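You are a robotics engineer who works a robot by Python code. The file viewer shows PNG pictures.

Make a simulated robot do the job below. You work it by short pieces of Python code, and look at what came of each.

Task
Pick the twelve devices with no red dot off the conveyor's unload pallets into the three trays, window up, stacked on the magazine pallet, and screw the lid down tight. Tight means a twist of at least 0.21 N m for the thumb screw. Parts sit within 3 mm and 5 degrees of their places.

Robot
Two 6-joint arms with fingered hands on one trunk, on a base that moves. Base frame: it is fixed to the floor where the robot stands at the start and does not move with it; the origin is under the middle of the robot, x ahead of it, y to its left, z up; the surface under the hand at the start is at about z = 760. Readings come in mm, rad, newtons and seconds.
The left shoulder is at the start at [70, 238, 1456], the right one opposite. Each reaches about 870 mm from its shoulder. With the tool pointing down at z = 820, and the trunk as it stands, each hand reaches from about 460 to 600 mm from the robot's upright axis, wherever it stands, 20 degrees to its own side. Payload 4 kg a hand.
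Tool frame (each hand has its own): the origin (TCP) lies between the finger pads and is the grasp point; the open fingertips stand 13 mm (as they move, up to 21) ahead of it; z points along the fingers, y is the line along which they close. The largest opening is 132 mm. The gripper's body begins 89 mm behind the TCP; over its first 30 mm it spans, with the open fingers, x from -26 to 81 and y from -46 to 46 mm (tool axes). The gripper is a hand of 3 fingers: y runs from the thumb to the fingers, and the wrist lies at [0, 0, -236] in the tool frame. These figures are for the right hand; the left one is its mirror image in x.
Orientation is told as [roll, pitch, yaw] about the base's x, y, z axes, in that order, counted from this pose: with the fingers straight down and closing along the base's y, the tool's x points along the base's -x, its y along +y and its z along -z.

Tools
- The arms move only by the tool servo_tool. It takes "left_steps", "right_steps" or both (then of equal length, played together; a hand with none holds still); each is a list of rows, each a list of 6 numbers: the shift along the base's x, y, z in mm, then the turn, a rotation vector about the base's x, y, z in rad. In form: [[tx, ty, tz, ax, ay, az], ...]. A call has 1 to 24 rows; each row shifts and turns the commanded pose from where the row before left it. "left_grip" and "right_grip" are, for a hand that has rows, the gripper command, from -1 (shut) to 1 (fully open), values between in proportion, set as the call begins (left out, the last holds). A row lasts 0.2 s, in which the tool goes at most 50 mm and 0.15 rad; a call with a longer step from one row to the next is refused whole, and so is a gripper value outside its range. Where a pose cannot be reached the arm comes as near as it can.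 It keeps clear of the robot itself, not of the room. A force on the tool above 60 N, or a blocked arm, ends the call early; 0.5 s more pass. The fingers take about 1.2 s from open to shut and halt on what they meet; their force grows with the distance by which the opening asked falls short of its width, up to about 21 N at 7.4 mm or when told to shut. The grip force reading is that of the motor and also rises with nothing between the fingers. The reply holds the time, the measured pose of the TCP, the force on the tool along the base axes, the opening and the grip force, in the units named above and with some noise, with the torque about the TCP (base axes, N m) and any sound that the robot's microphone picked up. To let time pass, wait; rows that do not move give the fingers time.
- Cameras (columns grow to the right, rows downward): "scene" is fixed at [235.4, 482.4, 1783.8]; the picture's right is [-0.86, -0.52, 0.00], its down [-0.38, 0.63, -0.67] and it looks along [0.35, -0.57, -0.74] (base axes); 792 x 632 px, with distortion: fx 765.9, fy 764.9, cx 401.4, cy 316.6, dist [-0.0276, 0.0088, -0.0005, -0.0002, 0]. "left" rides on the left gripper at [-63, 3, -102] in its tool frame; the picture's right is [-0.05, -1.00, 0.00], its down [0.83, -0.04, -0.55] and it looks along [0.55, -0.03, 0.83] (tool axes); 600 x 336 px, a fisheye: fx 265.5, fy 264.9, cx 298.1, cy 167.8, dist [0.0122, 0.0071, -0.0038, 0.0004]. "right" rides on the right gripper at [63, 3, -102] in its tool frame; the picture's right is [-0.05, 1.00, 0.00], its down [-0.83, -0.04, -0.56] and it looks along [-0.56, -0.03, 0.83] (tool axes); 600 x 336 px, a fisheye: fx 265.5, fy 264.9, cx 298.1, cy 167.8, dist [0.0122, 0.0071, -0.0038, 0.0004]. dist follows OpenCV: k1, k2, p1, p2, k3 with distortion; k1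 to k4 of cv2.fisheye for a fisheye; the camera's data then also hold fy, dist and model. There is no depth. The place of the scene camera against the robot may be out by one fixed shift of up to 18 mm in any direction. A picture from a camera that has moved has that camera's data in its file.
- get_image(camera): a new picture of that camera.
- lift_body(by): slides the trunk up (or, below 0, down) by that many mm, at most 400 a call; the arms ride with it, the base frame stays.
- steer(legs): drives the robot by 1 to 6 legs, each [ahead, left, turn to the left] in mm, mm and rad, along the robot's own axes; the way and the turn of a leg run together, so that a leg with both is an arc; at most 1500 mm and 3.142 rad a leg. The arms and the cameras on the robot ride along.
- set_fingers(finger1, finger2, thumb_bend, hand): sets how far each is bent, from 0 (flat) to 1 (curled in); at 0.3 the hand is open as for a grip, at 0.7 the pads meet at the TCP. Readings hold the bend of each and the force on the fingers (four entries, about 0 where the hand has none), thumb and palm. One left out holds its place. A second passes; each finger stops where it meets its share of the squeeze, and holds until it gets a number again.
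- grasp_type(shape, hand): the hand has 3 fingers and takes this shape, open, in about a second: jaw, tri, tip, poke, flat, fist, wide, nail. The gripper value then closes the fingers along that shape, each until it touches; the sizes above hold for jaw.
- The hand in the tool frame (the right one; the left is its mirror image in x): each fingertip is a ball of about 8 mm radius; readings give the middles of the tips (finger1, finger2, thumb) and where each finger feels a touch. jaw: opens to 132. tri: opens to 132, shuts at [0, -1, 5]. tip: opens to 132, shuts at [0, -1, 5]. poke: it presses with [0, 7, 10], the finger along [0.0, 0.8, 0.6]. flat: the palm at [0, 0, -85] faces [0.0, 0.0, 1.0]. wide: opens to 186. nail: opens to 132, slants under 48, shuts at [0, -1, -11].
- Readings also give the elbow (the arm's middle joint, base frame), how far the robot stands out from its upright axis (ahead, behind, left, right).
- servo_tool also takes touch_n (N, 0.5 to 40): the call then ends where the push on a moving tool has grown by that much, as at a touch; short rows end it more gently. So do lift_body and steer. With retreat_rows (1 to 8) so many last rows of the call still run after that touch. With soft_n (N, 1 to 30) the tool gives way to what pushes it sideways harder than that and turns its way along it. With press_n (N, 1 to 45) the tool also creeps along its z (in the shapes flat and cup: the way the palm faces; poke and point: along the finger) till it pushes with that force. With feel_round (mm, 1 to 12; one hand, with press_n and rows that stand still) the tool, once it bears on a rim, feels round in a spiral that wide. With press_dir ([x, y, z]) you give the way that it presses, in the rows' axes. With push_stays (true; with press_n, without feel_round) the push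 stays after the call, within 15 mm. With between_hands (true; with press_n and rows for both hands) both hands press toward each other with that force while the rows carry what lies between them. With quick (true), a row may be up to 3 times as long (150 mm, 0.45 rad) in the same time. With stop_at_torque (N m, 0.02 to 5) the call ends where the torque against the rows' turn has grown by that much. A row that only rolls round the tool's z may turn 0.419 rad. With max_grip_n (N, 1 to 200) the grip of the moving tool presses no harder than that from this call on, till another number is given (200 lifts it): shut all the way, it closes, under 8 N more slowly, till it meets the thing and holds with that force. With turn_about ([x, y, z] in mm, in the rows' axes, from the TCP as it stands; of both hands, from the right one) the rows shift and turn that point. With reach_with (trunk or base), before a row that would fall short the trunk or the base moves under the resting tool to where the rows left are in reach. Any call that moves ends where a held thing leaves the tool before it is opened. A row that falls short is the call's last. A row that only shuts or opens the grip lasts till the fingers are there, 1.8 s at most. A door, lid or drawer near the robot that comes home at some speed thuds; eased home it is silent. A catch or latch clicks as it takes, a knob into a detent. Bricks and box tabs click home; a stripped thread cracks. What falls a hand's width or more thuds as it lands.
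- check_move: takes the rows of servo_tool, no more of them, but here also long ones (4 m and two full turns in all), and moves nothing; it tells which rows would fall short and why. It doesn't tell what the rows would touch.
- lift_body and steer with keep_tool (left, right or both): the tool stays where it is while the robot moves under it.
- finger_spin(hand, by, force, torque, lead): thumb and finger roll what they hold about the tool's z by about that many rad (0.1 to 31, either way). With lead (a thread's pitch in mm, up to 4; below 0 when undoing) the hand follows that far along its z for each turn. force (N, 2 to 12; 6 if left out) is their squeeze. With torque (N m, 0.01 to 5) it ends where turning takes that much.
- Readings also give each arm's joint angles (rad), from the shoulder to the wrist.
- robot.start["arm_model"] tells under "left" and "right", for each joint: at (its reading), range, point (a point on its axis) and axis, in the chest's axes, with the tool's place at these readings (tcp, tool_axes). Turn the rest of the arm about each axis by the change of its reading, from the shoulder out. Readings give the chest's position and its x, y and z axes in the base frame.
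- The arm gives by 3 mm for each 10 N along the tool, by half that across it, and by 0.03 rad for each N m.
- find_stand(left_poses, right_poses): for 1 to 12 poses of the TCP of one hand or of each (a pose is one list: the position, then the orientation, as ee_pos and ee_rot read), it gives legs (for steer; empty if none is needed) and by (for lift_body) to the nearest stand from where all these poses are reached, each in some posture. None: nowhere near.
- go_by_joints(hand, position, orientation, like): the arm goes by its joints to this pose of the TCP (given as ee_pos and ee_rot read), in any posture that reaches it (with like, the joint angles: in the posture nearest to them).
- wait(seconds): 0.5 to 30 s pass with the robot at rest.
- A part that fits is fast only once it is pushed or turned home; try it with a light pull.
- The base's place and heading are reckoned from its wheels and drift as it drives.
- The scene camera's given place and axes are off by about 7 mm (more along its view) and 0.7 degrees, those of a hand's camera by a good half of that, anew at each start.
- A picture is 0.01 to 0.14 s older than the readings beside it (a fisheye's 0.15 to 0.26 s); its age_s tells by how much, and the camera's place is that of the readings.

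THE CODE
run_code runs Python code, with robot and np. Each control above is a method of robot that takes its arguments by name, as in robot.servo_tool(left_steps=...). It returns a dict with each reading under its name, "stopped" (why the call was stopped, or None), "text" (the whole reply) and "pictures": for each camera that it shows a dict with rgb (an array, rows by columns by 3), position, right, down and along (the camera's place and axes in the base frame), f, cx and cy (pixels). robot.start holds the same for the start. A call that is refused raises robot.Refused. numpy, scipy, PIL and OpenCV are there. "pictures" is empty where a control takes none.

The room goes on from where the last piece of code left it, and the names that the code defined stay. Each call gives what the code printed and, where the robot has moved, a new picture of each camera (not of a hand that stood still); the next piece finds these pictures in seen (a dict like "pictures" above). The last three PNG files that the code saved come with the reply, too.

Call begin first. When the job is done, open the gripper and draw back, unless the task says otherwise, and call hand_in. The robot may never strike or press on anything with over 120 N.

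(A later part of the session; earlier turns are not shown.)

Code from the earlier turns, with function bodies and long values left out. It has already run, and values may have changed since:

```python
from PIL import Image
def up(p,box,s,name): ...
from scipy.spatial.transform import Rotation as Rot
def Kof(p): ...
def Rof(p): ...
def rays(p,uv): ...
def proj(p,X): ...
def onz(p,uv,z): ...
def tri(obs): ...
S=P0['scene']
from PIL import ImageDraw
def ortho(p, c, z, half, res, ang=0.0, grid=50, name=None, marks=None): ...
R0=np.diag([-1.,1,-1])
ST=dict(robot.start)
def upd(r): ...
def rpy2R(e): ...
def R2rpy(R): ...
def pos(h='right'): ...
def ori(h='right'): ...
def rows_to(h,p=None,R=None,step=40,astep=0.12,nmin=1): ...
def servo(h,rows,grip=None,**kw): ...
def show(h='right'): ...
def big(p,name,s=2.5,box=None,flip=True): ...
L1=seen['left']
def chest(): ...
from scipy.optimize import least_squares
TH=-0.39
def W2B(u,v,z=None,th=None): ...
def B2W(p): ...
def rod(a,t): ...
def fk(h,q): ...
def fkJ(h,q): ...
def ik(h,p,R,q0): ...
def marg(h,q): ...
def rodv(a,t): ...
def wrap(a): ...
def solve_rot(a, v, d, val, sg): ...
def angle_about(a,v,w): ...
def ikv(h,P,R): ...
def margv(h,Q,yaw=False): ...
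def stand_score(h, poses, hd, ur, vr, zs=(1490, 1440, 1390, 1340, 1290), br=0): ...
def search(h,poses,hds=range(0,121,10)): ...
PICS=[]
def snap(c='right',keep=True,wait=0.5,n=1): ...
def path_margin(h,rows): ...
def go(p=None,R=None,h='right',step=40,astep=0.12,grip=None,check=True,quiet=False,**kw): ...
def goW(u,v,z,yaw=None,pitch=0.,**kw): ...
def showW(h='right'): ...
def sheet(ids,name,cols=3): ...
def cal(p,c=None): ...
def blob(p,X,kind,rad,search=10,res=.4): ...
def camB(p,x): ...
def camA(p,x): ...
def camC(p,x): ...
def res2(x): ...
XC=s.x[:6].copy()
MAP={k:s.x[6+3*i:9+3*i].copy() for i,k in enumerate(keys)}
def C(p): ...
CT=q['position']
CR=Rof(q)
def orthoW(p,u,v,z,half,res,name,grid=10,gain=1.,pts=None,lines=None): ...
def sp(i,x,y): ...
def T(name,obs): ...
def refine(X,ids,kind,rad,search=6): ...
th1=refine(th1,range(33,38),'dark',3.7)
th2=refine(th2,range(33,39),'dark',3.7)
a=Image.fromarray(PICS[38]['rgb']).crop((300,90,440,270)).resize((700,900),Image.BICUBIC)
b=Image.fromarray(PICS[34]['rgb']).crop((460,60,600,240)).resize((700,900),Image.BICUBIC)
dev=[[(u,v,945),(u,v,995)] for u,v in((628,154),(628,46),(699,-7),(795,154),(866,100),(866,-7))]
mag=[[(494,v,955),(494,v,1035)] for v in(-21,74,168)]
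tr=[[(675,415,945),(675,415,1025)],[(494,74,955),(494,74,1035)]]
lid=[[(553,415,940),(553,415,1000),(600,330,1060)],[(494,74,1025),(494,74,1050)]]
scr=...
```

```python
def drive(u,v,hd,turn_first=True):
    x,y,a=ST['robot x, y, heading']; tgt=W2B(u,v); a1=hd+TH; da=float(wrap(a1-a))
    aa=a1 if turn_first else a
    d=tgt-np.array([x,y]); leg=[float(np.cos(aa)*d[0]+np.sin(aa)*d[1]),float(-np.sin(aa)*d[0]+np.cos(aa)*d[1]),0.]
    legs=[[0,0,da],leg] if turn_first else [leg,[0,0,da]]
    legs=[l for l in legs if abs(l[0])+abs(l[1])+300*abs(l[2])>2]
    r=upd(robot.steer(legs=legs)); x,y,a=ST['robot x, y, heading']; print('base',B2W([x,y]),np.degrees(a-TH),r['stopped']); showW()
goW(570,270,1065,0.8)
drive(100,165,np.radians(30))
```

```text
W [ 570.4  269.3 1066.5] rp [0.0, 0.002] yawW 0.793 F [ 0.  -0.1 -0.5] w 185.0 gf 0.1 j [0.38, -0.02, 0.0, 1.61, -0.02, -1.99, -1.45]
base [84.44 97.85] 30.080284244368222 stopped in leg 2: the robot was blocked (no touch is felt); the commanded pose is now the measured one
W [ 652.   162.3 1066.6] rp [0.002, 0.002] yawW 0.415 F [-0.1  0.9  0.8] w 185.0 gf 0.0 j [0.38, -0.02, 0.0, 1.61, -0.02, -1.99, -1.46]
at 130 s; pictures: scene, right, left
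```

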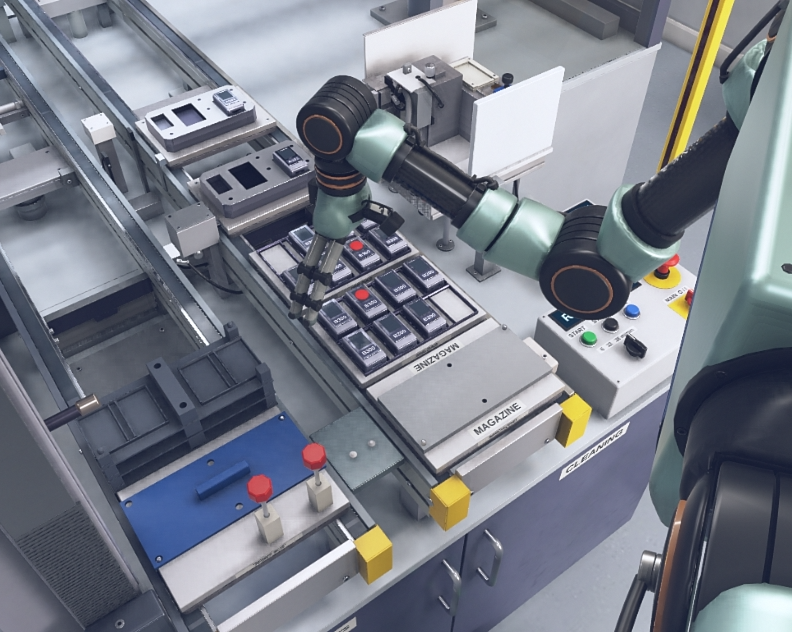

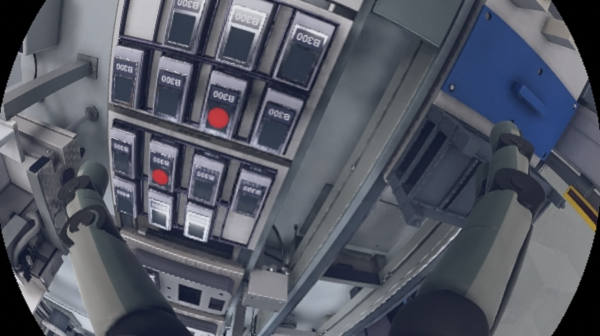

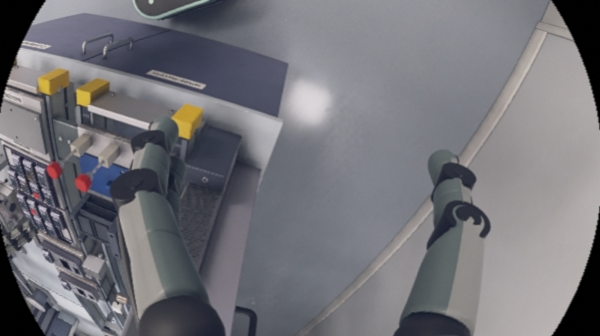

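```python
print(ST['text'])
L3=seen['left']
# triangulate cabinet bottom corner, table corner, handles
for n,a,b in [('cab bottom left corner',(319,79),(288,63)),('table left corner',(344,148),(282,120)),('cab bottom right',(97,49),(85,13))]:
    X,e=tri([(L1,a),(L3,b)]); print(n,B2W(X),e)
for z in (0,100):
    print(z,B2W(onz(S,[(630,520),(505,625),(664,435)],z)),B2W(onz(L1,[(319,79),(97,49)],z)),B2W(onz(L3,[(288,63),(85,13)],z)))
big(L3,'a.png',flip=False)
```

```text
time_s: 130.2
left_ee_pos: [448.9, 557.5, 1181.0]
left_ee_rot: [0.004, 0.02, 3.061]
left_ft_force: [0.4, 0.0, -0.2]
left_torque: [-0.01, 0.0, -0.01]
left_width: 131.9
left_grip_force: 0.0
left_shape: jaw
left_bend: [0.3, 0.3, 0.3]
left_finger forces: [0.0, 0.0, 0.0, 0.0, 0.0, 0.1]
left_fingertips: [[-11.6, 73.8, 4.8], [12.0, 74.0, 4.8], [0.0, -74.5, 3.7]]
left_joint angles: [-0.208, 1.567, 0.0, 2.016, 1.475, -1.361, -1.335]
left_elbow: [137.2, 624.2, 1483.1]
right_ee_pos: [664.7, -97.8, 1066.6]
right_ee_rot: [0.002, 0.002, 0.025]
right_ft_force: [0.3, 0.9, 0.8]
right_torque: [-0.02, 0.01, 0.04]
right_width: 185.0
right_grip_force: 0.0
right_shape: wide
right_bend: [0.03, 0.04, 0.0]
right_finger forces: [0.0, 0.1, 0.1, 0.0, 0.0, 0.1]
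right_fingertips: [[12.4, 102.4, -12.4], [-12.0, 100.8, -12.5], [0.7, -101.6, -16.2]]
right_joint angles: [0.384, -0.017, 0.0, 1.609, -0.016, -1.991, -1.457]
right_elbow: [364.0, -142.9, 1201.5]
trunk travel left (down, up): [-934.0, 6.0]
robot x, y, heading: [115.3, 58.4, 0.135]
stands out: [559.0, 265.0, 625.0, 344.0]
chest position: [121.2, 60.7, 1488.1]
chest axes: [[0.9904, 0.1379, -0.0027], [-0.1379, 0.9904, -0.0019], [0.0024, 0.0023, 1.0]]
stops so far: 1
stopped in leg 2: the robot was blocked (no touch is felt); the commanded pose is now the measured one
cab bottom left corner [388.25 702.41 160.61] [array([ 0.1, -0.1]), array([-0.1,  0.1])]
table left corner [386.02 713.62 746.59] [array([ 0.2, -0.4]), array([-0.2,  0.4])]
cab bottom right [ 414.05 -432.85   68.67] [array([ 0., -0.]), array([-0.,  0.])]
0 [[ 429.08 -478.27   -0.  ]
 [ 419.28  -46.11    0.  ]
 [ 549.05 -747.54    0.  ]] [[ 426.39  724.65    0.  ]
 [ 430.34 -490.27    0.  ]] [[ 422.84  707.98    0.  ]
 [ 429.43 -494.85    0.  ]]
100 [[ 406.95 -421.43  100.  ]
 [ 397.7   -13.5   100.  ]
 [ 520.2  -675.61  100.  ]] [[ 403.02  710.77  100.  ]
 [ 406.65 -406.67  100.  ]] [[ 400.93  704.56  100.  ]
 [ 407.01 -404.56  100.  ]]
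at 130 s; pictures: a.png
```

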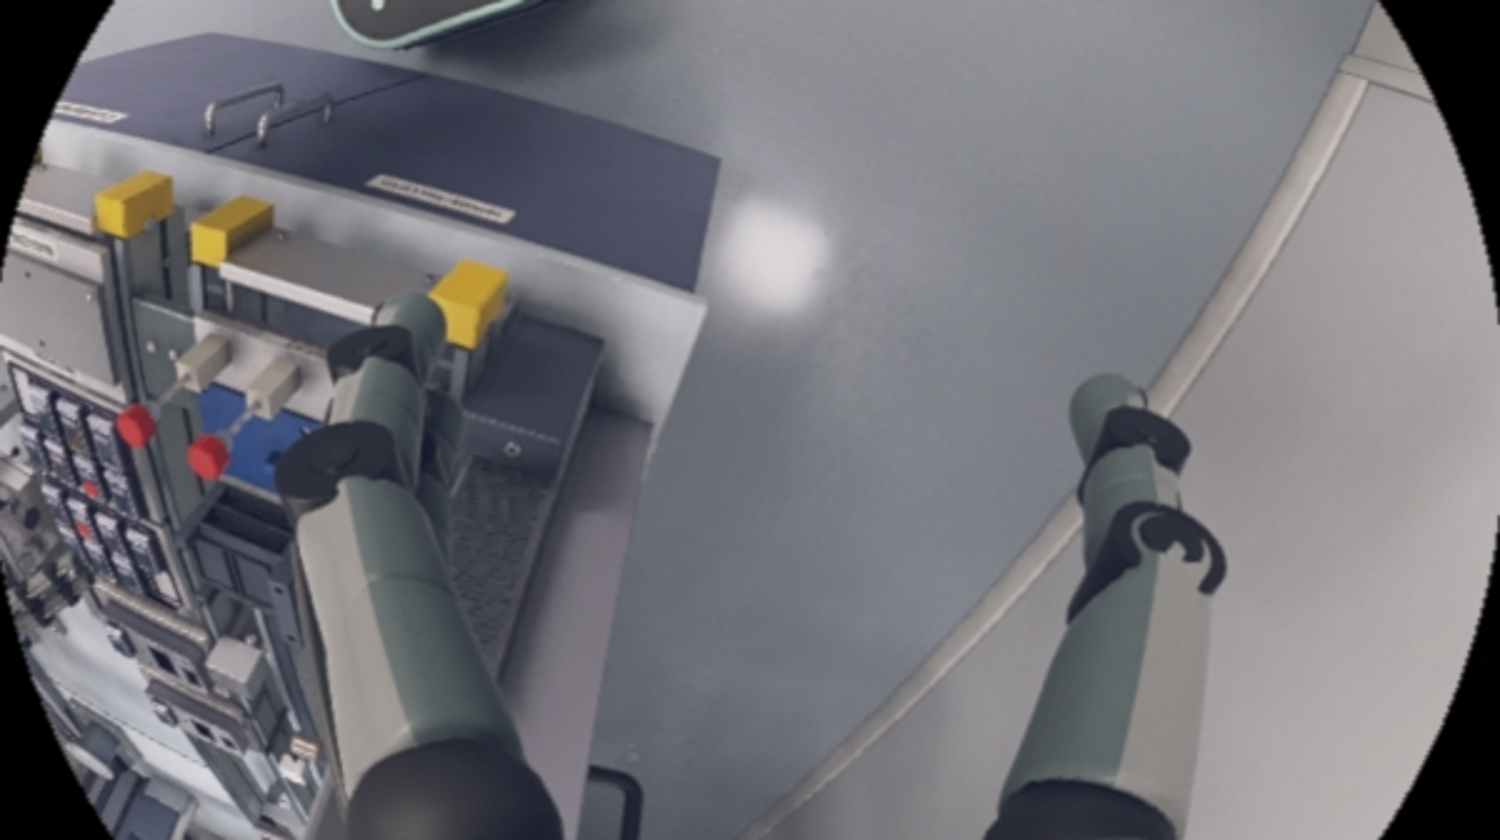

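```python
drive(60,98,np.radians(30.08))
def search(h,poses,hds=range(0,121,10),zs=(1490,1440,1390,1340,1290)):
    for hd in hds:
        a=np.radians(hd); ext=abs(np.cos(a))*235+abs(np.sin(a))*215
        umax=400-ext-20
        U,V=np.meshgrid(umax-np.arange(0,300,15.),np.arange(-600,800,20.),indexing='ij')
        sc=stand_score(h,poses,a,U,V,zs); i=np.unravel_index(sc.argmax(),sc.shape)
        print(hd,'umax %.0f'%umax,'best %.2f'%sc[i],'u %.0f v %.0f'%(U[i],V[i]))
dev1=[[(u,v,945),(u,v,995)] for u,v in((628,154),(628,46),(699,-7),(699,154))]
dev2=[[(u,v,945),(u,v,985)] for u,v in((795,154),(866,100),(866,-7))]
for n,g in dict(all=dev1+dev2+mag+tr,dev1=dev1+mag+tr,dev2=dev2+mag,far=dev2).items():
    print(n); search('right',g,range(10,91,10))
```

```text
base [63.45 94.2 ] 30.309467362420552 None
W [ 625.5  160.8 1068.7] rp [0.001, -0.003] yawW 0.414 F [-1.2 -0.7  0. ] w 185.0 gf 0.0 j [0.38, -0.02, 0.0, 1.61, -0.02, -1.99, -1.46]
all
10 umax 111 best -1.00 u 111 v -600
20 umax 86 best -1.00 u 86 v -600
30 umax 69 best -0.17 u 69 v 160
40 umax 62 best 0.01 u 62 v 100
50 umax 64 best -0.13 u 64 v 20
60 umax 76 best -1.00 u 76 v -600
70 umax 98 best -1.00 u 98 v -600
80 umax 127 best -1.00 u 127 v -600
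90 umax 165 best -1.00 u 165 v -600
dev1
10 umax 111 best 0.19 u 51 v 460
20 umax 86 best 0.11 u -4 v 340
30 umax 69 best 0.04 u 69 v 140
40 umax 62 best 0.01 u 62 v 100
50 umax 64 best -0.13 u 64 v 20
60 umax 76 best -1.00 u 76 v -600
70 umax 98 best -1.00 u 98 v -600
80 umax 127 best -1.00 u 127 v -600
90 umax 165 best -1.00 u 165 v -600
dev2
10 umax 111 best -1.00 u 111 v -600
20 umax 86 best -1.00 u 86 v -600
30 umax 69 best -0.17 u 69 v 160
40 umax 62 best 0.02 u 62 v 80
50 umax 64 best 0.03 u 64 v -20
60 umax 76 best 0.03 u 76 v -100
70 umax 98 best 0.06 u 68 v -160
80 umax 127 best 0.11 u 82 v -220
90 umax 165 best 0.16 u 120 v -300
far
10 umax 111 best -1.00 u 111 v -600
20 umax 86 best -1.00 u 86 v -600
30 umax 69 best 0.00 u 69 v 220
40 umax 62 best 0.16 u 62 v 140
50 umax 64 best 0.28 u 64 v 160
60 umax 76 best 0.30 u 61 v 40
70 umax 98 best 0.34 u 98 v -100
80 umax 127 best 0.34 u 127 v -180
90 umax 165 best 0.32 u 165 v -300
at 132 s; pictures: scene, right, left
```

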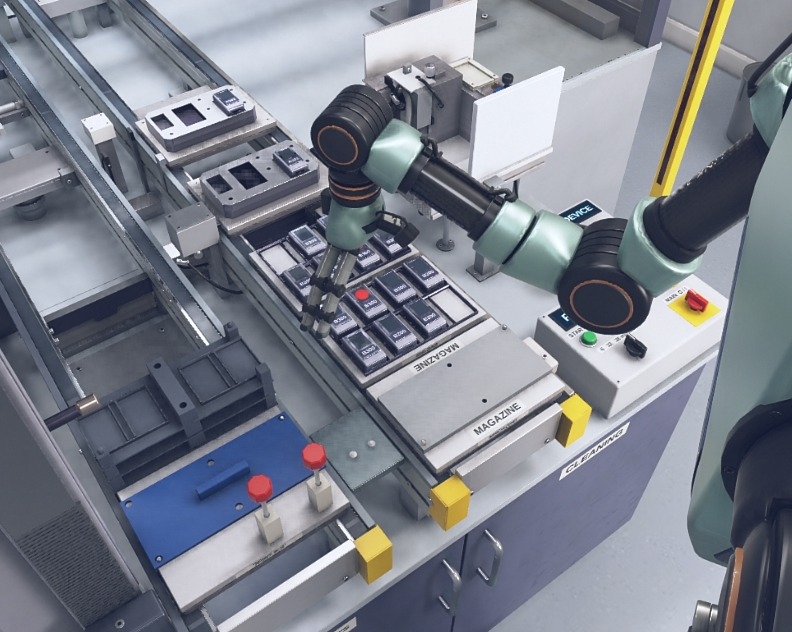

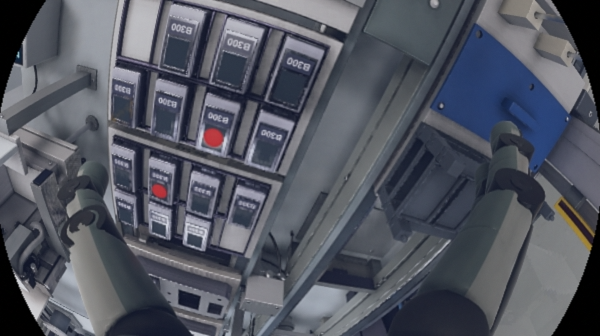

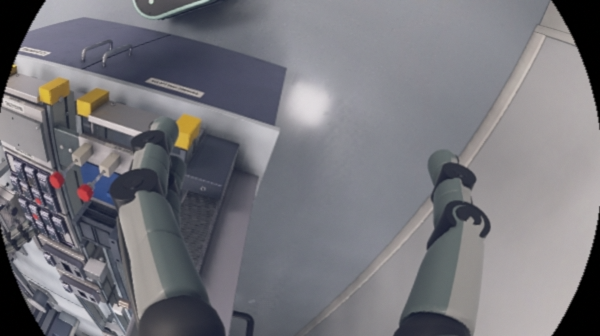

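```python
def table(hd,ur,Vs,groups,zs=(1490,1460,1430,1400,1370,1340,1310)):
    print('hd',hd,'u',ur,' v:',Vs)
    V=np.array(Vs,float);U=V*0+ur
    for g in groups:
        sc=np.array([stand_score('right',[g],np.radians(hd),U,V,(z,)) for z in zs])
        print('%-48s'%str(g).replace(' ',''),' '.join('%5.2f@%d'%(sc[:,i].max(),zs[sc[:,i].argmax()]) if sc[:,i].max()>-.5 else '     --   ' for i in range(len(V))))
table(42,60,[-20,20,60,100,140,180,220,260],dev1+dev2+mag+tr+lid+scr)
```

```text
hd 42 u 60  v: [-20, 20, 60, 100, 140, 180, 220, 260]
[(628,154,945),(628,154,995)]                     0.26@1490  0.23@1490  0.22@1490  0.22@1490  0.26@1490  0.33@1490  0.43@1490  0.58@1490
[(628,46,945),(628,46,995)]                       0.22@1490  0.25@1490  0.30@1490  0.40@1490  0.53@1490  0.43@1490  0.16@1490      --   
[(699,-7,945),(699,-7,995)]                       0.32@1490  0.36@1490  0.42@1490  0.51@1490  0.53@1490  0.39@1490  0.25@1490  0.07@1490
[(699,154,945),(699,154,995)]                     0.29@1460  0.34@1490  0.31@1490  0.30@1490  0.32@1490  0.35@1490  0.42@1490  0.50@1490
[(795,154,945),(795,154,985)]                     0.15@1310  0.19@1340  0.25@1400  0.27@1430  0.32@1430  0.33@1430  0.38@1460  0.40@1460
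[(866,100,945),(866,100,985)]                         --         --    -0.05@1310  0.11@1310  0.20@1310  0.19@1310  0.20@1310  0.22@1310
[(866,-7,945),(866,-7,985)]                       0.07@1310  0.17@1310  0.19@1310  0.20@1310  0.21@1310  0.24@1310  0.18@1310  0.09@1310
[(494,-21,955),(494,-21,1035)]                    0.09@1490  0.25@1490  0.22@1490      --         --         --         --         --   
[(494,74,955),(494,74,1035)]                      0.02@1490  0.01@1490  0.06@1490  0.18@1490  0.23@1490  0.01@1490      --         --   
[(494,168,955),(494,168,1035)]                    0.08@1490  0.06@1490  0.02@1490  0.01@1490  0.04@1490  0.13@1490  0.24@1490  0.21@1490
[(675,415,945),(675,415,1025)]                        --         --         --     0.11@1340  0.18@1400  0.23@1460  0.27@1490  0.22@1490
[(494,74,955),(494,74,1035)]                      0.02@1490  0.01@1490  0.06@1490  0.18@1490  0.23@1490  0.01@1490      --         --   
[(553,415,940),(553,415,1000),(600,330,1060)]         --    -0.04@1370  0.02@1430  0.11@1490  0.06@1490  0.02@1490 -0.00@1490  0.01@1490
[(494,74,1025),(494,74,1050)]                    -0.03@1490 -0.04@1490  0.01@1490  0.15@1490  0.19@1490      --         --         --   
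[(460,332,1025),(460,332,1085)]                  -0.16@1490 -0.17@1490 -0.16@1490 -0.14@1490 -0.10@1490 -0.04@1490 -0.09@1490 -0.14@1490
[(460,402,1025),(460,402,1085)]                  -0.13@1490 -0.15@1490 -0.16@1490 -0.17@1490 -0.16@1490 -0.14@1490 -0.09@1490 -0.05@1490
[(456,74,1030),(456,74,1135)]                    -0.26@1490 -0.34@1490 -0.33@1490 -0.07@1490      --         --         --         --   
[(532,74,1030),(532,74,1135)]                    -0.30@1490 -0.29@1490 -0.18@1490  0.12@1460      --         --         --         --
at 132 s; pictures: none, as the robot has not moved
```

```python
import copy
# all vision from here on in the work frame W
TH0=TH; OFF=np.zeros(3)
def Rz(a): return np.array([[np.cos(a),-np.sin(a),0],[np.sin(a),np.cos(a),0],[0,0,1.]])
MAPW={k:B2W(v) for k,v in MAP.items()}
for p in PICS: p['WT']=(TH,OFF.copy())
def W2B(u,v,z=None):
    X=Rz(TH)@np.array([u,v,0. if z is None else z])+OFF
    return X[:2] if z is None else X
def B2W(p):
    p=np.array(p,float)
    if p.shape[-1]==2: return (p-OFF[:2])@Rz(TH)[:2,:2]
    return (p-OFF)@Rz(TH)
def vB2W(v): return np.array(v,float)@Rz(TH)
def C(p):
    if isinstance(p,(int,np.integer)): p=PICS[p]
    if 'fix' in p: return p['fix']
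    q=camC(p,XC); th,off=p['WT']; R=Rz(th)
    q['position']=(q['position']-off)@R
    for k in('right','down','along'): q[k]=q[k]@R
    return q
_snap=snap
def snap(n=3,wait=.5):
    p=_snap(n=n,wait=wait); p['WT']=(TH,OFF.copy()); p['q']=ST['right_joint angles']; p['tips']=ST['right_fingertips']; return p
def toolW(p):
    q=C(p); R=Rof(q)@CR.T; return q['position']-R@CT,R
def orthoW(p,u,v,z,half,res,name,grid=10,gain=1.,pts=None,lines=None):
    hu,hv=(half,half) if np.isscalar(half) else half
    im=ortho(p,(u,v),z,(hu,hv),res,0)
    im=np.clip(im.astype(float)*gain,0,255).astype(np.uint8)
    I=Image.fromarray(im); d=ImageDraw.Draw(I)
    px=lambda a,b:((v+hv-b)/res-.5,(u+hu-a)/res-.5)
    if grid:
        gu=np.arange(np.ceil((u-hu)/grid)*grid,u+hu,grid); gv=np.arange(np.ceil((v-hv)/grid)*grid,v+hv,grid)
        for g in gu: r=px(g,0)[1]; d.line([(0,r),(8,r)],fill=(255,255,0)); d.text((10,r-5),'%g'%g,fill=(255,255,0))
        for g in gv: r=px(0,g)[0]; d.line([(r,0),(r,8)],fill=(255,255,0)); d.text((r-8,10),'%g'%g,fill=(255,255,0))
        for g in gu:
            for h in gv: x,y=px(g,h); d.line([(x-1,y),(x+1,y)],fill=(255,255,0)); d.line([(x,y-1),(x,y+1)],fill=(255,255,0))
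    for L in (lines or []): d.line([px(a,b) for a,b in L],fill=(0,255,0))
    for a,b in (pts or []): x,y=px(a,b); d.line([(x-5,y),(x+5,y)],fill=(255,0,255)); d.line([(x,y-5),(x,y+5)],fill=(255,0,255))
    if name: I.save(name)
    return np.array(I)
def showW(h='right'):
    e=np.array(ST[h+'_ee_rot']); print('W',B2W(pos(h)).round(1),'rp',e[:2].round(3).tolist(),'yawW %.3f'%wrap(e[2]-TH),'F',vB2W(ST[h+'_ft_force']).round(1),'w',ST[h+'_width'],'gf',ST[h+'_grip_force'],'j',np.round(ST[h+'_joint angles'],2).tolist())
LMK={k:(MAPW[k],)+{'h':('dark',3.5),'r':('red',10.5),'b':('bright',4.9)}[k[0]] for k in MAPW}
def detect(p,names=None,search=8,verbose=True):
    c=C(p); out=[]; s=''
    for k,(X,kind,rad) in LMK.items():
        if names and k not in names: continue
        b=blob(c,X,kind,rad,search)
        if b is None: continue
        ok=b[1]>18 and .85<b[2]/rad<1.15
        if ok: out.append((k,b[0],b[3])); s+=' %s(%.1f,%.1f)'%(k,*(b[3]-X)[:2])
    if verbose: print('pic',p['id'],s)
    return out
def reloc(ps,search=15,names=None):
    global TH,OFF
    obs=[(p,k,uv) for p in ps for k,uv,_ in detect(p,names,search)]
    c0=np.array([600,100,930.])
    cs={p['id']:C(p) for p in ps}
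    def f(x): return np.concatenate([proj(cs[p['id']],Rz(x[3]/1000)@(LMK[k][0]-c0)+c0+x[:3])-uv for p,k,uv in obs]+[x[2:3]*.3,x[3:]*.03])
    s=least_squares(f,np.zeros(4),loss='soft_l1'); x=s.x; print('reloc',x,'rms %.2f'%np.sqrt(np.mean(s.fun**2)),len(obs))
    OFF=OFF+Rz(TH)@(c0+x[:3]-Rz(x[3]/1000)@c0); TH=TH+x[3]/1000
    for p in ps: p['WT']=(TH,OFF.copy())
drive(60,85,np.radians(42))
ps=[]
for u,v,z,y in [(600,130,1000,1.57),(570,100,990,0.6),(560,80,990,-0.3),(620,90,990,-1.57)]:
    goW(u,v,z,y); ps.append(snap())
reloc(ps)
for p in ps: detect(p)
print(TH,OFF)
```

```text
base [60.07 92.7 ] 41.71132748552393 None
W [ 599.3  262.2 1067.6] rp [-0.001, -0.001] yawW 0.616 F [ 0.2  0.9 -1.1] w 185.0 gf 0.0 j [0.38, -0.02, 0.0, 1.62, -0.02, -1.99, -1.46]
W [599.9 129.7 999. ] rp [0.002, 0.007] yawW 1.573 F [-0.   0.1  0.7] w 185.0 gf 0.1 j [0.06, 0.33, 0.0, 1.77, 0.33, -1.82, -2.35]
W [568.9 101.8 989.9] rp [-0.003, -0.004] yawW 0.594 F [-0.7  0.   0.2] w 185.0 gf 0.1 j [-0.09, 0.38, 0.0, 1.89, 0.39, -1.77, -1.31]
W [561.5  79.6 989.3] rp [-0.002, -0.002] yawW -0.302 F [-0.1 -0.4 -0.5] w 185.0 gf 0.0 j [-0.16, 0.46, 0.0, 1.94, 0.46, -1.74, -0.38]
W [618.7  90.1 990.9] rp [0.006, 0.002] yawW -1.574 F [-0.3  0.5 -0.7] w 185.0 gf 0.0 j [-0.0, 0.48, 0.0, 1.76, 0.48, -1.72, 0.82]
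pic 39  h1(-0.2,2.1) h2(-0.2,1.6) r1(-0.1,3.5) r2(-0.1,4.2) b1(-1.0,2.3) b2(-1.1,2.1)
pic 40  h1(-0.8,2.9) r1(-0.2,4.2) r2(-0.1,4.6) b1(-1.7,3.4) b2(-1.9,3.3)
pic 41  h1(-0.1,3.2) r1(0.2,4.5) r2(0.6,4.8)
pic 42  h1(-0.3,2.9) h2(0.0,2.5) r1(-0.3,4.0)
reloc [-0.43  3.22  0.06  6.65] rms 0.41 17
pic 39  h1(0.1,-0.6) h2(0.1,-0.7) r1(0.3,-0.5) r2(-0.1,-0.4) b1(0.3,-0.3) b2(0.3,-0.5)
pic 40  h1(-0.6,0.2) r1(0.1,0.2) r2(-0.2,-0.0) b1(-0.4,0.7) b2(-0.5,0.7)
pic 41  h1(0.2,0.4) r1(0.5,0.5) r2(0.6,0.2)
pic 42  h1(-0.0,0.1) h2(0.4,0.2) r1(0.1,0.1)
-0.3833499515543881 [-0.06 -0.8   0.06]
at 145 s; pictures: scene, right, left
```

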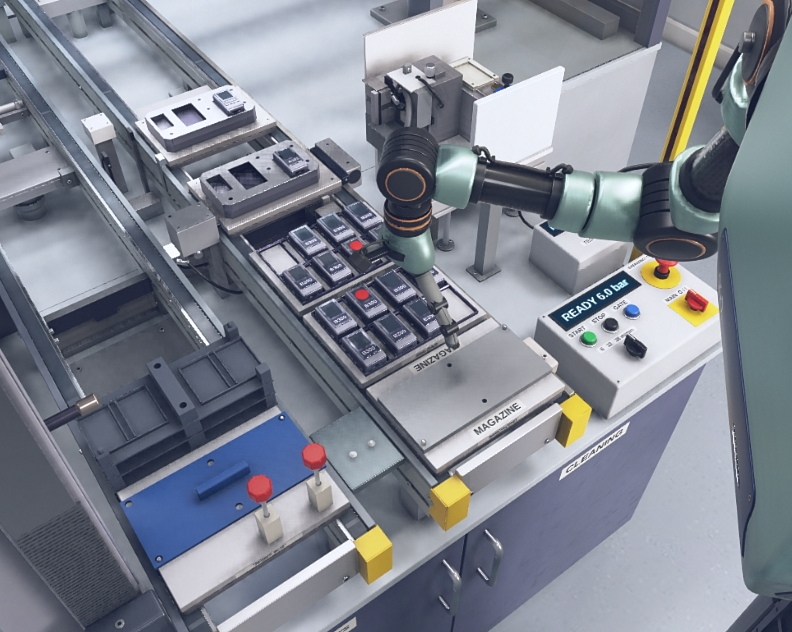

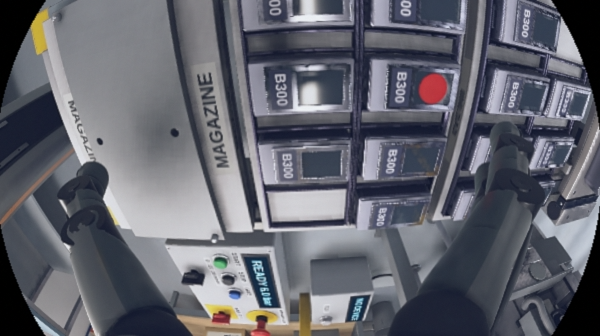

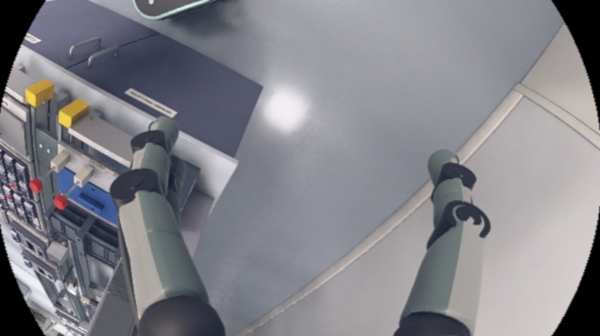

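```python
def Rw(yaw,pitch=0.): return Rz(yaw)@Rot.from_euler('y',pitch).as_matrix()@R0
def relW(d=(0,0,0),rv=(0,0,0),step=25,astep=.1,nmin=1,grip=None,quiet=False,**kw):
    d=Rz(TH)@np.array(d,float); rv=Rz(TH)@np.array(rv,float)
    n=max(nmin,int(np.ceil(np.linalg.norm(d)/step)),int(np.ceil(np.linalg.norm(rv)/astep)))
    r=servo('right',[list(np.r_[d,rv]/n)]*n,grip,**kw)
    if not quiet: showW()
    return r
def opening(w,**kw): 
    r=servo('right',[[0]*6],grip=w/66-1,**kw); return r
def trunk(z,keep=True):
    by=z-ST['chest position'][2]
    if abs(by)<3: return
    r=upd(robot.lift_body(by=float(by),**({'keep_tool':'right'} if keep else {}))); print('trunk',ST['chest position'][2],r['stopped']); showW()
goW(600,110,1010,0)
drive(60,142,np.radians(41.7))
ps=[]
for u,v,z,y in [(600,130,1000,1.2),(560,100,990,0.),(620,100,990,-1.2)]:
    goW(u,v,z,y); ps.append(snap())
reloc(ps)
upd(robot.grasp_type(shape='jaw',hand='right')); opening(36)
goW(640,220,1045,0); trunk(1420)
goW(675,415.4,1045,0); goW(675,415.4,1030,0)
p=snap()
def pair(p,c,z,kind='dark',rad=4.2,d=38.1,search=6):
    a=blob(C(p),np.array([c[0]+d,c[1],z]),kind,rad,search); b=blob(C(p),np.array([c[0]-d,c[1],z]),kind,rad,search)
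    A,B=a[3],b[3]; m=(A+B)/2; yaw=np.arctan2(A[1]-B[1],A[0]-B[0]); t,R=toolW(p)
    print('pair',m,'dist %.2f yaw %.4f'%(np.linalg.norm(A-B),yaw),'score %.0f %.0f r %.1f %.1f'%(a[1],b[1],a[2],b[2]),'| tool',t,R2rpy(R).round(4).tolist()); return m,yaw,t,R
m,yaw,t,R=pair(p,(675,415.4),1002.5)
orthoW(C(p),675,415,1002.5,(70,135),0.2,'a.png',gain=1.7)
```

```text
W [ 600.1  108.5 1010.5] rp [-0.004, -0.005] yawW 0.002 F [-0.5  0.7  0.5] w 185.0 gf 0.0 j [0.02, 0.4, 0.0, 1.83, 0.41, -1.83, -0.75]
base [ 55.92 135.02] 41.33030777603284 None
W [ 599.7  162.6 1010.7] rp [-0.006, -0.005] yawW 0.001 F [ 0.3  0.2 -0.1] w 185.0 gf 0.1 j [0.02, 0.4, 0.0, 1.83, 0.41, -1.83, -0.74]
W [600.6 126.7 999.9] rp [0.005, 0.005] yawW 1.202 F [ 0.7 -0.5 -0.4] w 185.0 gf 0.0 j [-0.06, 0.51, 0.0, 1.84, 0.52, -1.75, -1.92]
W [560.   99.5 989.1] rp [-0.002, -0.003] yawW -0.004 F [0.6 0.  0.1] w 185.0 gf 0.0 j [-0.24, 0.57, 0.0, 1.98, 0.56, -1.67, -0.63]
W [619.5 100.3 989.9] rp [-0.004, -0.002] yawW -1.201 F [1.2 0.3 0.4] w 185.0 gf 0.0 j [-0.08, 0.61, 0.0, 1.78, 0.61, -1.66, 0.48]
pic 43  r1(-0.1,-0.6) r2(-0.8,-0.7) b1(0.4,-0.4) b2(0.2,-0.5)
pic 44  h1(0.7,-0.6) r1(0.3,-0.8) r2(-0.1,-0.7) b1(0.8,-0.8) b2(1.0,-0.8)
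pic 45  h1(-0.5,-0.3) h2(-0.4,-0.4) r1(-0.0,-0.2)
reloc [ 0.26 -0.52 -0.14 -1.52] rms 0.38 12
W [ 639.5  219.9 1046. ] rp [0.004, -0.001] yawW 0.003 F [ 0.6  0.4 -0.6] w 35.2 gf 0.1 j [0.27, 0.28, 0.0, 1.66, 0.29, -1.92, -0.82]
trunk 1459.3 None
W [ 640.   219.4 1045.8] rp [0.005, -0.002] yawW -0.001 F [ 0.4 -0.8  0. ] w 35.2 gf 0.1 j [0.3, 0.29, 0.0, 1.72, 0.31, -2.0, -0.8]
W [ 675.8  418.3 1044.1] rp [-0.006, 0.005] yawW -0.001 F [ 0.6 -0.3  1. ] w 35.2 gf 0.0 j [0.84, -0.06, 0.0, 0.87, -0.04, -1.71, -0.8]
W [ 675.3  412.8 1030.2] rp [0.007, -0.003] yawW -0.001 F [-0.9  0.1 -0.1] w 35.2 gf 0.0 j [0.82, -0.06, 0.0, 0.87, -0.04, -1.68, -0.8]
pair [ 674.07  415.64 1002.5 ] dist 75.65 yaw -0.0041 score 45 49 r 4.5 4.6 | tool [ 674.87  414.01 1030.02] [0.0059, -0.0014, -0.0014]
at 168 s; pictures: scene, right, left, a.png
```

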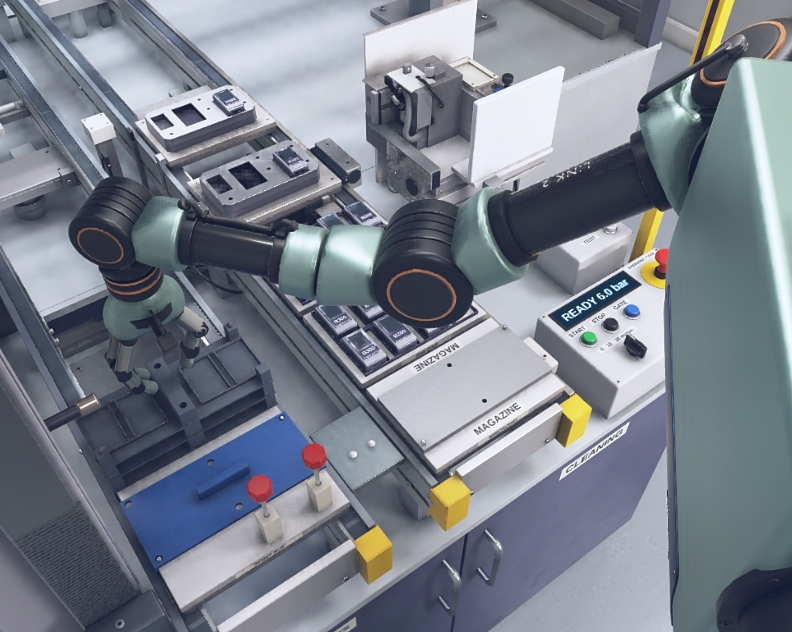

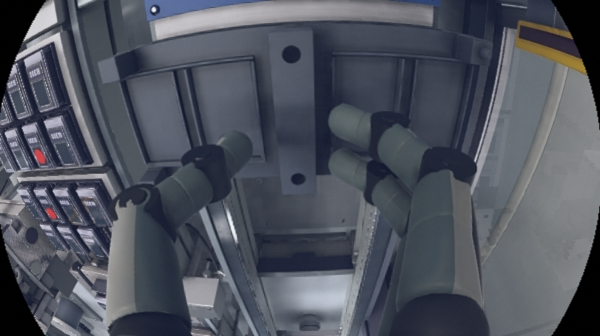

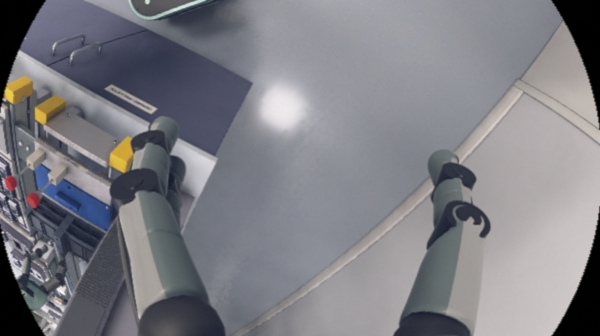

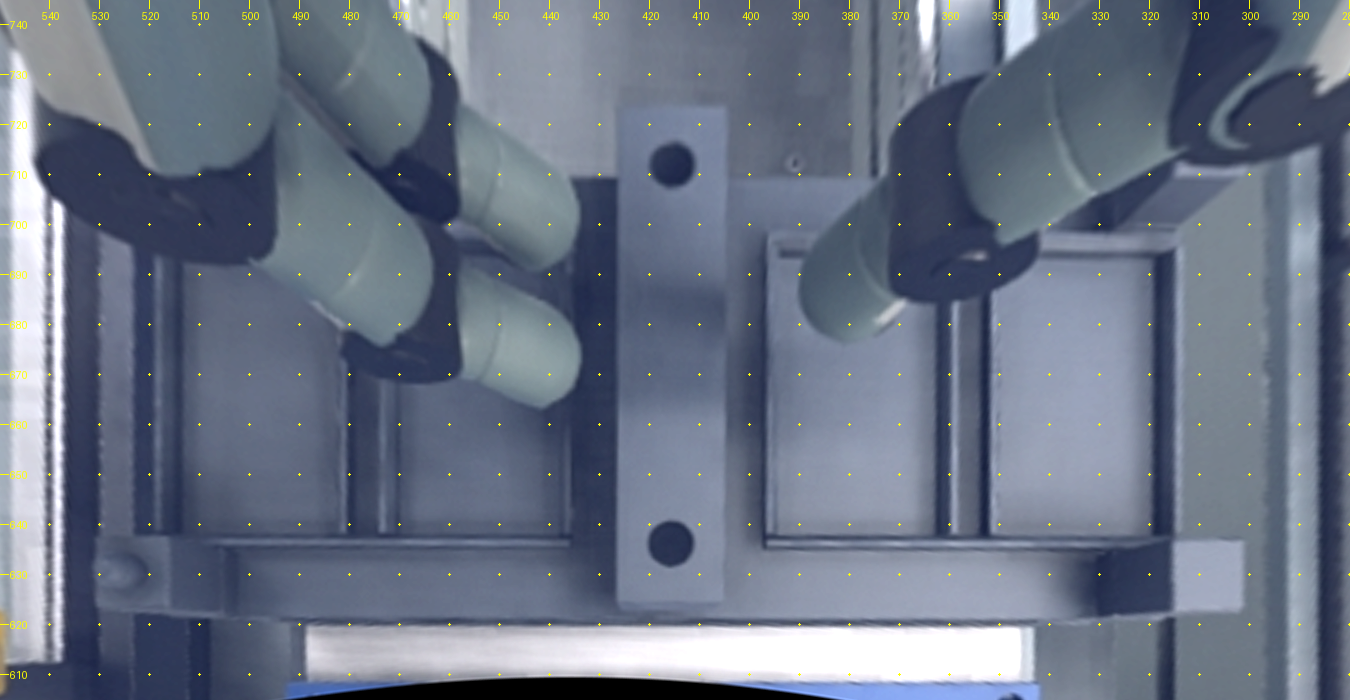

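```python
def tst(d,rv):
    relW(d,rv,quiet=True); p=snap(n=1); c=C(p)
    a=blob(c,np.array([713,415.5,1002.5]),'dark',4.4,6)[3]; b=blob(c,np.array([637,415.5,1002.5]),'dark',4.4,6)[3]; t,R=toolW(p)
    e=ST['right_ee_rot']
    print(d,rv,'| rel',(t-(a+b)/2).round(2),'mid',((a+b)/2)[:2],'yaw %.4f'%np.arctan2(a[1]-b[1],a[0]-b[0]),'| read',B2W(pos()).round(1),e[:2],'avg',R2rpy(R).round(4).tolist(),p['q'])
tst((0,0,0),(0,0,0))
tst((0,0,0),(-.006,0,0))
tst((0,1,0),(0,0,0))
tst((0,1,0),(0,0,0))
tst((0,-1,0),(0,0,0))
tst((-1,0,0),(0,0,0))
tst((0,0,-8),(0,0,0))
tst((0,0,8),(0,0,0))
tst((0,0,-8),(0,0,0))
```

```text
(0, 0, 0) (0, 0, 0) | rel [ 0.78 -1.7  27.51] mid [673.94 415.66] yaw -0.0039 | read [ 675.3  413.1 1030.1] [0.005, -0.002] avg [0.0059, -0.0014, -0.0014] [0.815, -0.061, 0.0, 0.869, -0.038, -1.677, -0.805]
(0, 0, 0) (-0.006, 0, 0) | rel [ 0.46 -1.33 27.09] mid [674.07 415.5 ] yaw -0.0037 | read [ 674.8  414.2 1030. ] [-0.003, -0.002] avg [-0.0023, -0.0016, -0.0013] [0.822, -0.065, 0.0, 0.853, -0.047, -1.676, -0.803]
(0, 1, 0) (0, 0, 0) | rel [ 0.   -0.65 27.87] mid [674.72 415.54] yaw -0.0041 | read [ 674.3  414.8 1029.7] [-0.003, -0.002] avg [-0.0031, -0.002, -0.0016] [0.826, -0.065, 0.0, 0.85, -0.047, -1.674, -0.801]
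(0, 1, 0) (0, 0, 0) | rel [ 0.99 -0.15 26.99] mid [674.11 414.99] yaw -0.0045 | read [ 675.6  414.5 1029.2] [-0.003, -0.002] avg [-0.0028, -0.0016, -0.0012] [0.829, -0.065, 0.0, 0.843, -0.047, -1.67, -0.801]
(0, -1, 0) (0, 0, 0) | rel [ 0.85 -0.66 27.44] mid [674.38 415.44] yaw -0.0033 | read [ 675.7  414.8 1030.2] [-0.003, -0.002] avg [-0.0029, -0.0016, -0.0012] [0.827, -0.065, 0.0, 0.845, -0.047, -1.672, -0.803]
(-1, 0, 0) (0, 0, 0) | rel [ 0.28 -0.48 26.88] mid [675.32 416.17] yaw -0.0034 | read [ 675.6  415.5 1029.4] [-0.003, -0.002] avg [-0.0034, -0.0015, -0.0005] [0.826, -0.066, 0.0, 0.848, -0.047, -1.672, -0.801]
(0, 0, -8) (0, 0, 0) | rel [-0.4  -1.58 19.2 ] mid [674.41 416.09] yaw -0.0037 | read [ 673.7  414.7 1021.9] [-0.003, -0.002] avg [-0.0025, -0.0026, -0.0011] [0.819, -0.065, 0.0, 0.834, -0.047, -1.651, -0.801]
(0, 0, 8) (0, 0, 0) | rel [-1.09 -0.87 27.33] mid [674.64 415.72] yaw -0.0046 | read [ 673.3  415.  1030.2] [-0.003, -0.002] avg [-0.0028, -0.0023, -0.0012] [0.82, -0.066, 0.0, 0.857, -0.049, -1.676, -0.801]
(0, 0, -8) (0, 0, 0) | rel [-1.12 -1.42 19.93] mid [675.21 415.34] yaw -0.0029 | read [ 674.5  413.6 1022.3] [-0.003, -0.002] avg [-0.0024, -0.0015, -0.0007] [0.819, -0.065, 0.0, 0.834, -0.047, -1.653, -0.801]
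at 177 s; pictures: scene, right
```

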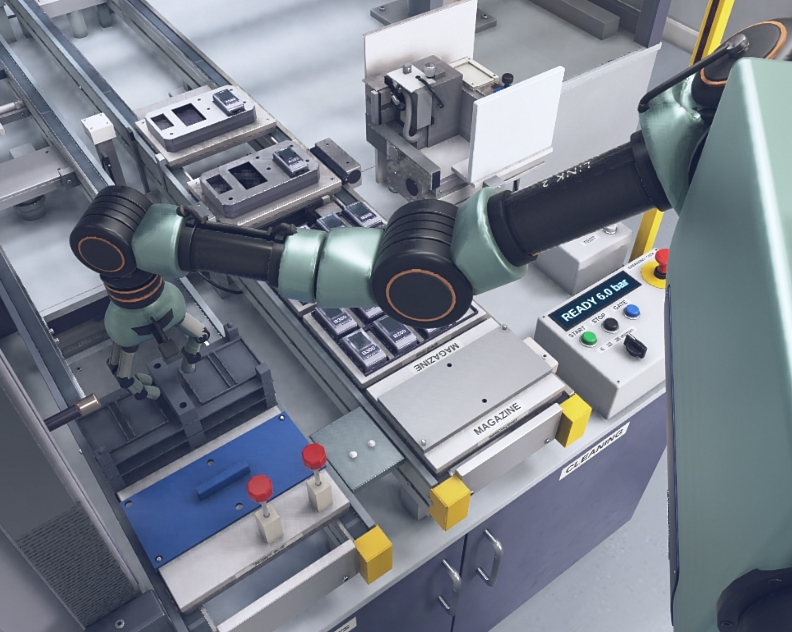

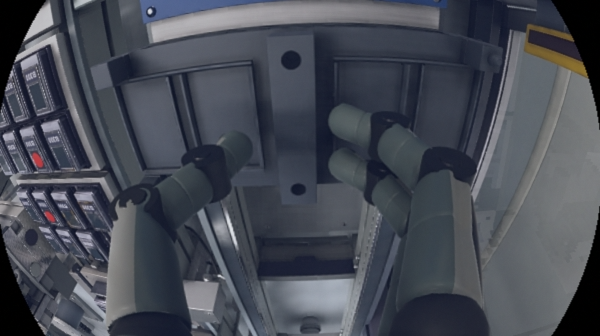

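```python
EST=dict(p=pos(),R=ori(),n=1,nr=1)
def est_reset(): EST.update(p=pos(),R=ori(),n=1,nr=1)
def servo(h,rows,grip=None,**kw):
    r=None
    for i in range(0,len(rows),24):
        rr=[list(map(float,x)) for x in rows[i:i+24]]
        a={h+'_steps':rr}
        if grip is not None: a[h+'_grip']=float(grip)
        r=upd(robot.servo_tool(**a,**kw))
        if h=='right':
            rot=False;mv=False
            for x in rr:
                EST['p']=EST['p']+x[:3]; EST['R']=Rot.from_rotvec(x[3:]).as_matrix()@EST['R']; rot|=any(x[3:]); mv|=any(x[:3])
            e=pos()-EST['p']; er=Rot.from_matrix(ori()@EST['R'].T).as_rotvec()
            if r['stopped'] or np.linalg.norm(e)>4 or np.linalg.norm(er)>.02 or any(k in kw for k in('press_n','soft_n','turn_about')): 
                if not r['stopped'] and not kw: print('  (pose off by',vB2W(e),er,')')
                est_reset()
            else:
                if mv: EST['n']+=1; EST['p']=EST['p']+e/min(EST['n'],5)
                if rot: EST['nr']+=1; EST['R']=Rot.from_rotvec(er/min(EST['nr'],5)).as_matrix()@EST['R']
        if r['stopped']: print('STOPPED:',r['stopped'][:110]); break
    return r
def rows_to(h,p=None,R=None,step=40,astep=0.12,nmin=1):
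    p0,Rc=(EST['p'],EST['R']) if h=='right' else (pos(h),ori(h))
    dp=np.zeros(3) if p is None else np.array(p,float)-p0
    dr=np.zeros(3) if R is None else Rot.from_matrix(R@Rc.T).as_rotvec()
    n=max(nmin,int(np.ceil(np.linalg.norm(dp)/step)),int(np.ceil(np.linalg.norm(dr)/astep)))
    return [list(np.r_[dp,dr]/n)]*n
def level(yaw,tol=0.003,tries=8,Rt=None):
    Rt=Rz(TH)@(Rw(yaw) if Rt is None else Rt)
    for i in range(tries):
        e=Rot.from_matrix(ori()@Rt.T).as_rotvec()
        if np.abs(e).max()<tol: break
        dr=Rot.from_matrix(Rt@EST['R'].T).as_rotvec()
        if np.linalg.norm(dr)<.003: 
            servo('right',[[0,0,0,0,0,.01],list(np.r_[0,0,0,dr-[0,0,.01]])])
        else: servo('right',[list(np.r_[0,0,0,dr])])
    e=Rot.from_matrix(ori()@Rt.T).as_rotvec(); print('level',i,np.round(vB2W(e),4).tolist())
_drive=drive; _trunk=trunk
def drive(*a,**k): _drive(*a,**k); est_reset()
def trunk(*a,**k): _trunk(*a,**k); est_reset()
def estW(): return B2W(EST['p'])
level(-0.004)
p=snap(); m,yaw,t,R=pair(p,(675,415.4),1002.5)
d=np.r_[m[0]-t[0],m[1]+.6-t[1],999-t[2]]; print(d)
relW((d[0],d[1],0)); relW((0,0,d[2]),step=5,touch_n=4)
p=snap(); m,yaw,t,R=pair(p,(675,415.4),1002.5)
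```

```text
level 3 [0.003, -0.001, -0.0001]
pair [ 675.61  415.37 1002.5 ] dist 76.15 yaw -0.0025 score 45 52 r 4.5 4.6 | tool [ 674.75  414.86 1021.93] [0.0037, -0.0003, -0.0038]
[  0.87   1.11 -22.93]
W [ 675.2  414.7 1021.8] rp [0.003, -0.001] yawW -0.004 F [ 0.2 -0.   0. ] w 35.2 gf 0.1 j [0.82, -0.06, 0.0, 0.83, -0.04, -1.65, -0.8]
W [674.6 414.6 998.2] rp [0.001, 0.0] yawW -0.004 F [ 0.3 -0.8  0.1] w 35.2 gf 0.1 j [0.83, -0.06, 0.0, 0.74, -0.04, -1.57, -0.8]
pair [ 673.75  415.3  1002.5 ] dist 75.56 yaw -0.0039 score 43 52 r 4.5 4.6 | tool [674.51 415.1  998.45] [0.0015, -0.0, -0.0041]
at 182 s; pictures: scene, right
```

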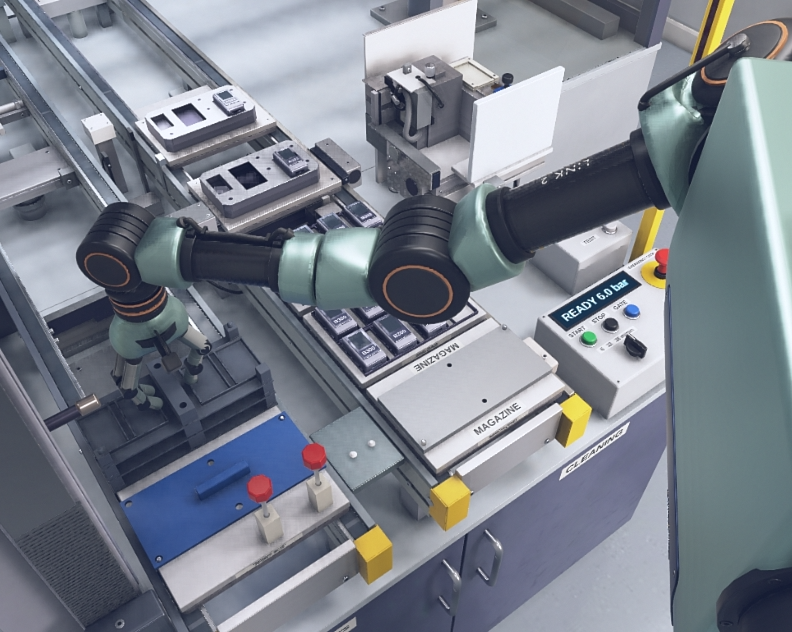

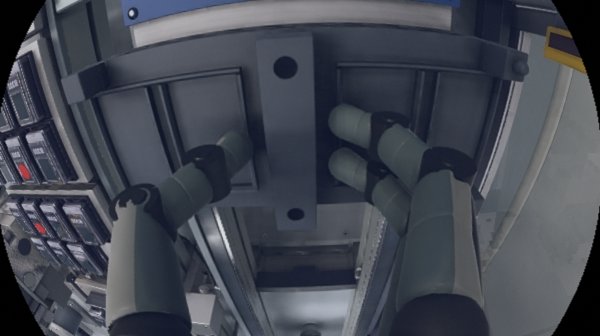

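```python
def hs(): print('   tips',ST['right_fingertips'],'ff',ST['right_finger forces'],'T',vB2W(ST['right_torque']))
servo('right',[[0]*6],grip=-1,max_grip_n=20); upd(robot.wait(seconds=.5)); showW(); hs()
relW((0,0,4),step=2); upd(robot.wait(seconds=.5)); showW(); hs()
relW((0,0,20),step=4); p=snap(); showW(); hs()
t,R=toolW(p)
m,yaw,t,R=pair(p,(675,415.4),t[2]+4)
orthoW(C(p),675,415,t[2]+4,(70,135),0.2,'a.png',gain=1.7)
```

```text
W [674.3 414.3 998.6] rp [0.001, 0.0] yawW -0.004 F [ 0.4  0.1 -0.2] w 18.1 gf 20.3 j [0.83, -0.06, 0.0, 0.74, -0.04, -1.57, -0.8]
   tips [[11.9, 17.4, 4.6], [-11.6, 16.8, 5.2], [-0.6, -15.8, 4.6]] ff [9.4, 8.6, 0.0, 0.0, 17.8, 0.0] T [-0.01  0.01 -0.02]
W [ 675.8  413.5 1003.3] rp [0.001, 0.0] yawW -0.004 F [ 0.2  0.1 -1. ] w 18.1 gf 20.2 j [0.83, -0.06, 0.0, 0.76, -0.04, -1.58, -0.8]
W [ 675.7  413.4 1003.2] rp [0.001, 0.0] yawW -0.004 F [-0.8  0.2 -1.2] w 18.1 gf 20.1 j [0.83, -0.06, 0.0, 0.76, -0.04, -1.58, -0.8]
   tips [[11.9, 17.4, 4.6], [-11.6, 16.8, 5.2], [-0.6, -15.8, 4.6]] ff [9.2, 8.6, 0.1, 0.0, 17.8, 0.0] T [0.   0.02 0.02]
W [ 674.6  415.6 1023.3] rp [0.001, 0.0] yawW -0.004 F [ 0.9 -0.2 -1.8] w 18.1 gf 19.8 j [0.82, -0.06, 0.0, 0.83, -0.04, -1.65, -0.8]
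W [ 674.7  415.4 1023.2] rp [0.001, 0.0] yawW -0.004 F [ 0.3  0.4 -1.7] w 18.1 gf 20.5 j [0.82, -0.06, 0.0, 0.83, -0.04, -1.65, -0.8]
   tips [[11.9, 17.4, 4.6], [-11.6, 16.8, 5.2], [-0.6, -15.8, 4.6]] ff [9.1, 8.6, 0.0, 0.0, 17.8, 0.0] T [ 0.   -0.03  0.  ]
pair [ 673.8   416.06 1027.04] dist 76.41 yaw 0.0001 score 41 50 r 4.6 4.6 | tool [ 674.06  415.9  1023.04] [0.0017, 0.0008, -0.0039]
at 188 s; pictures: scene, right, a.png
```

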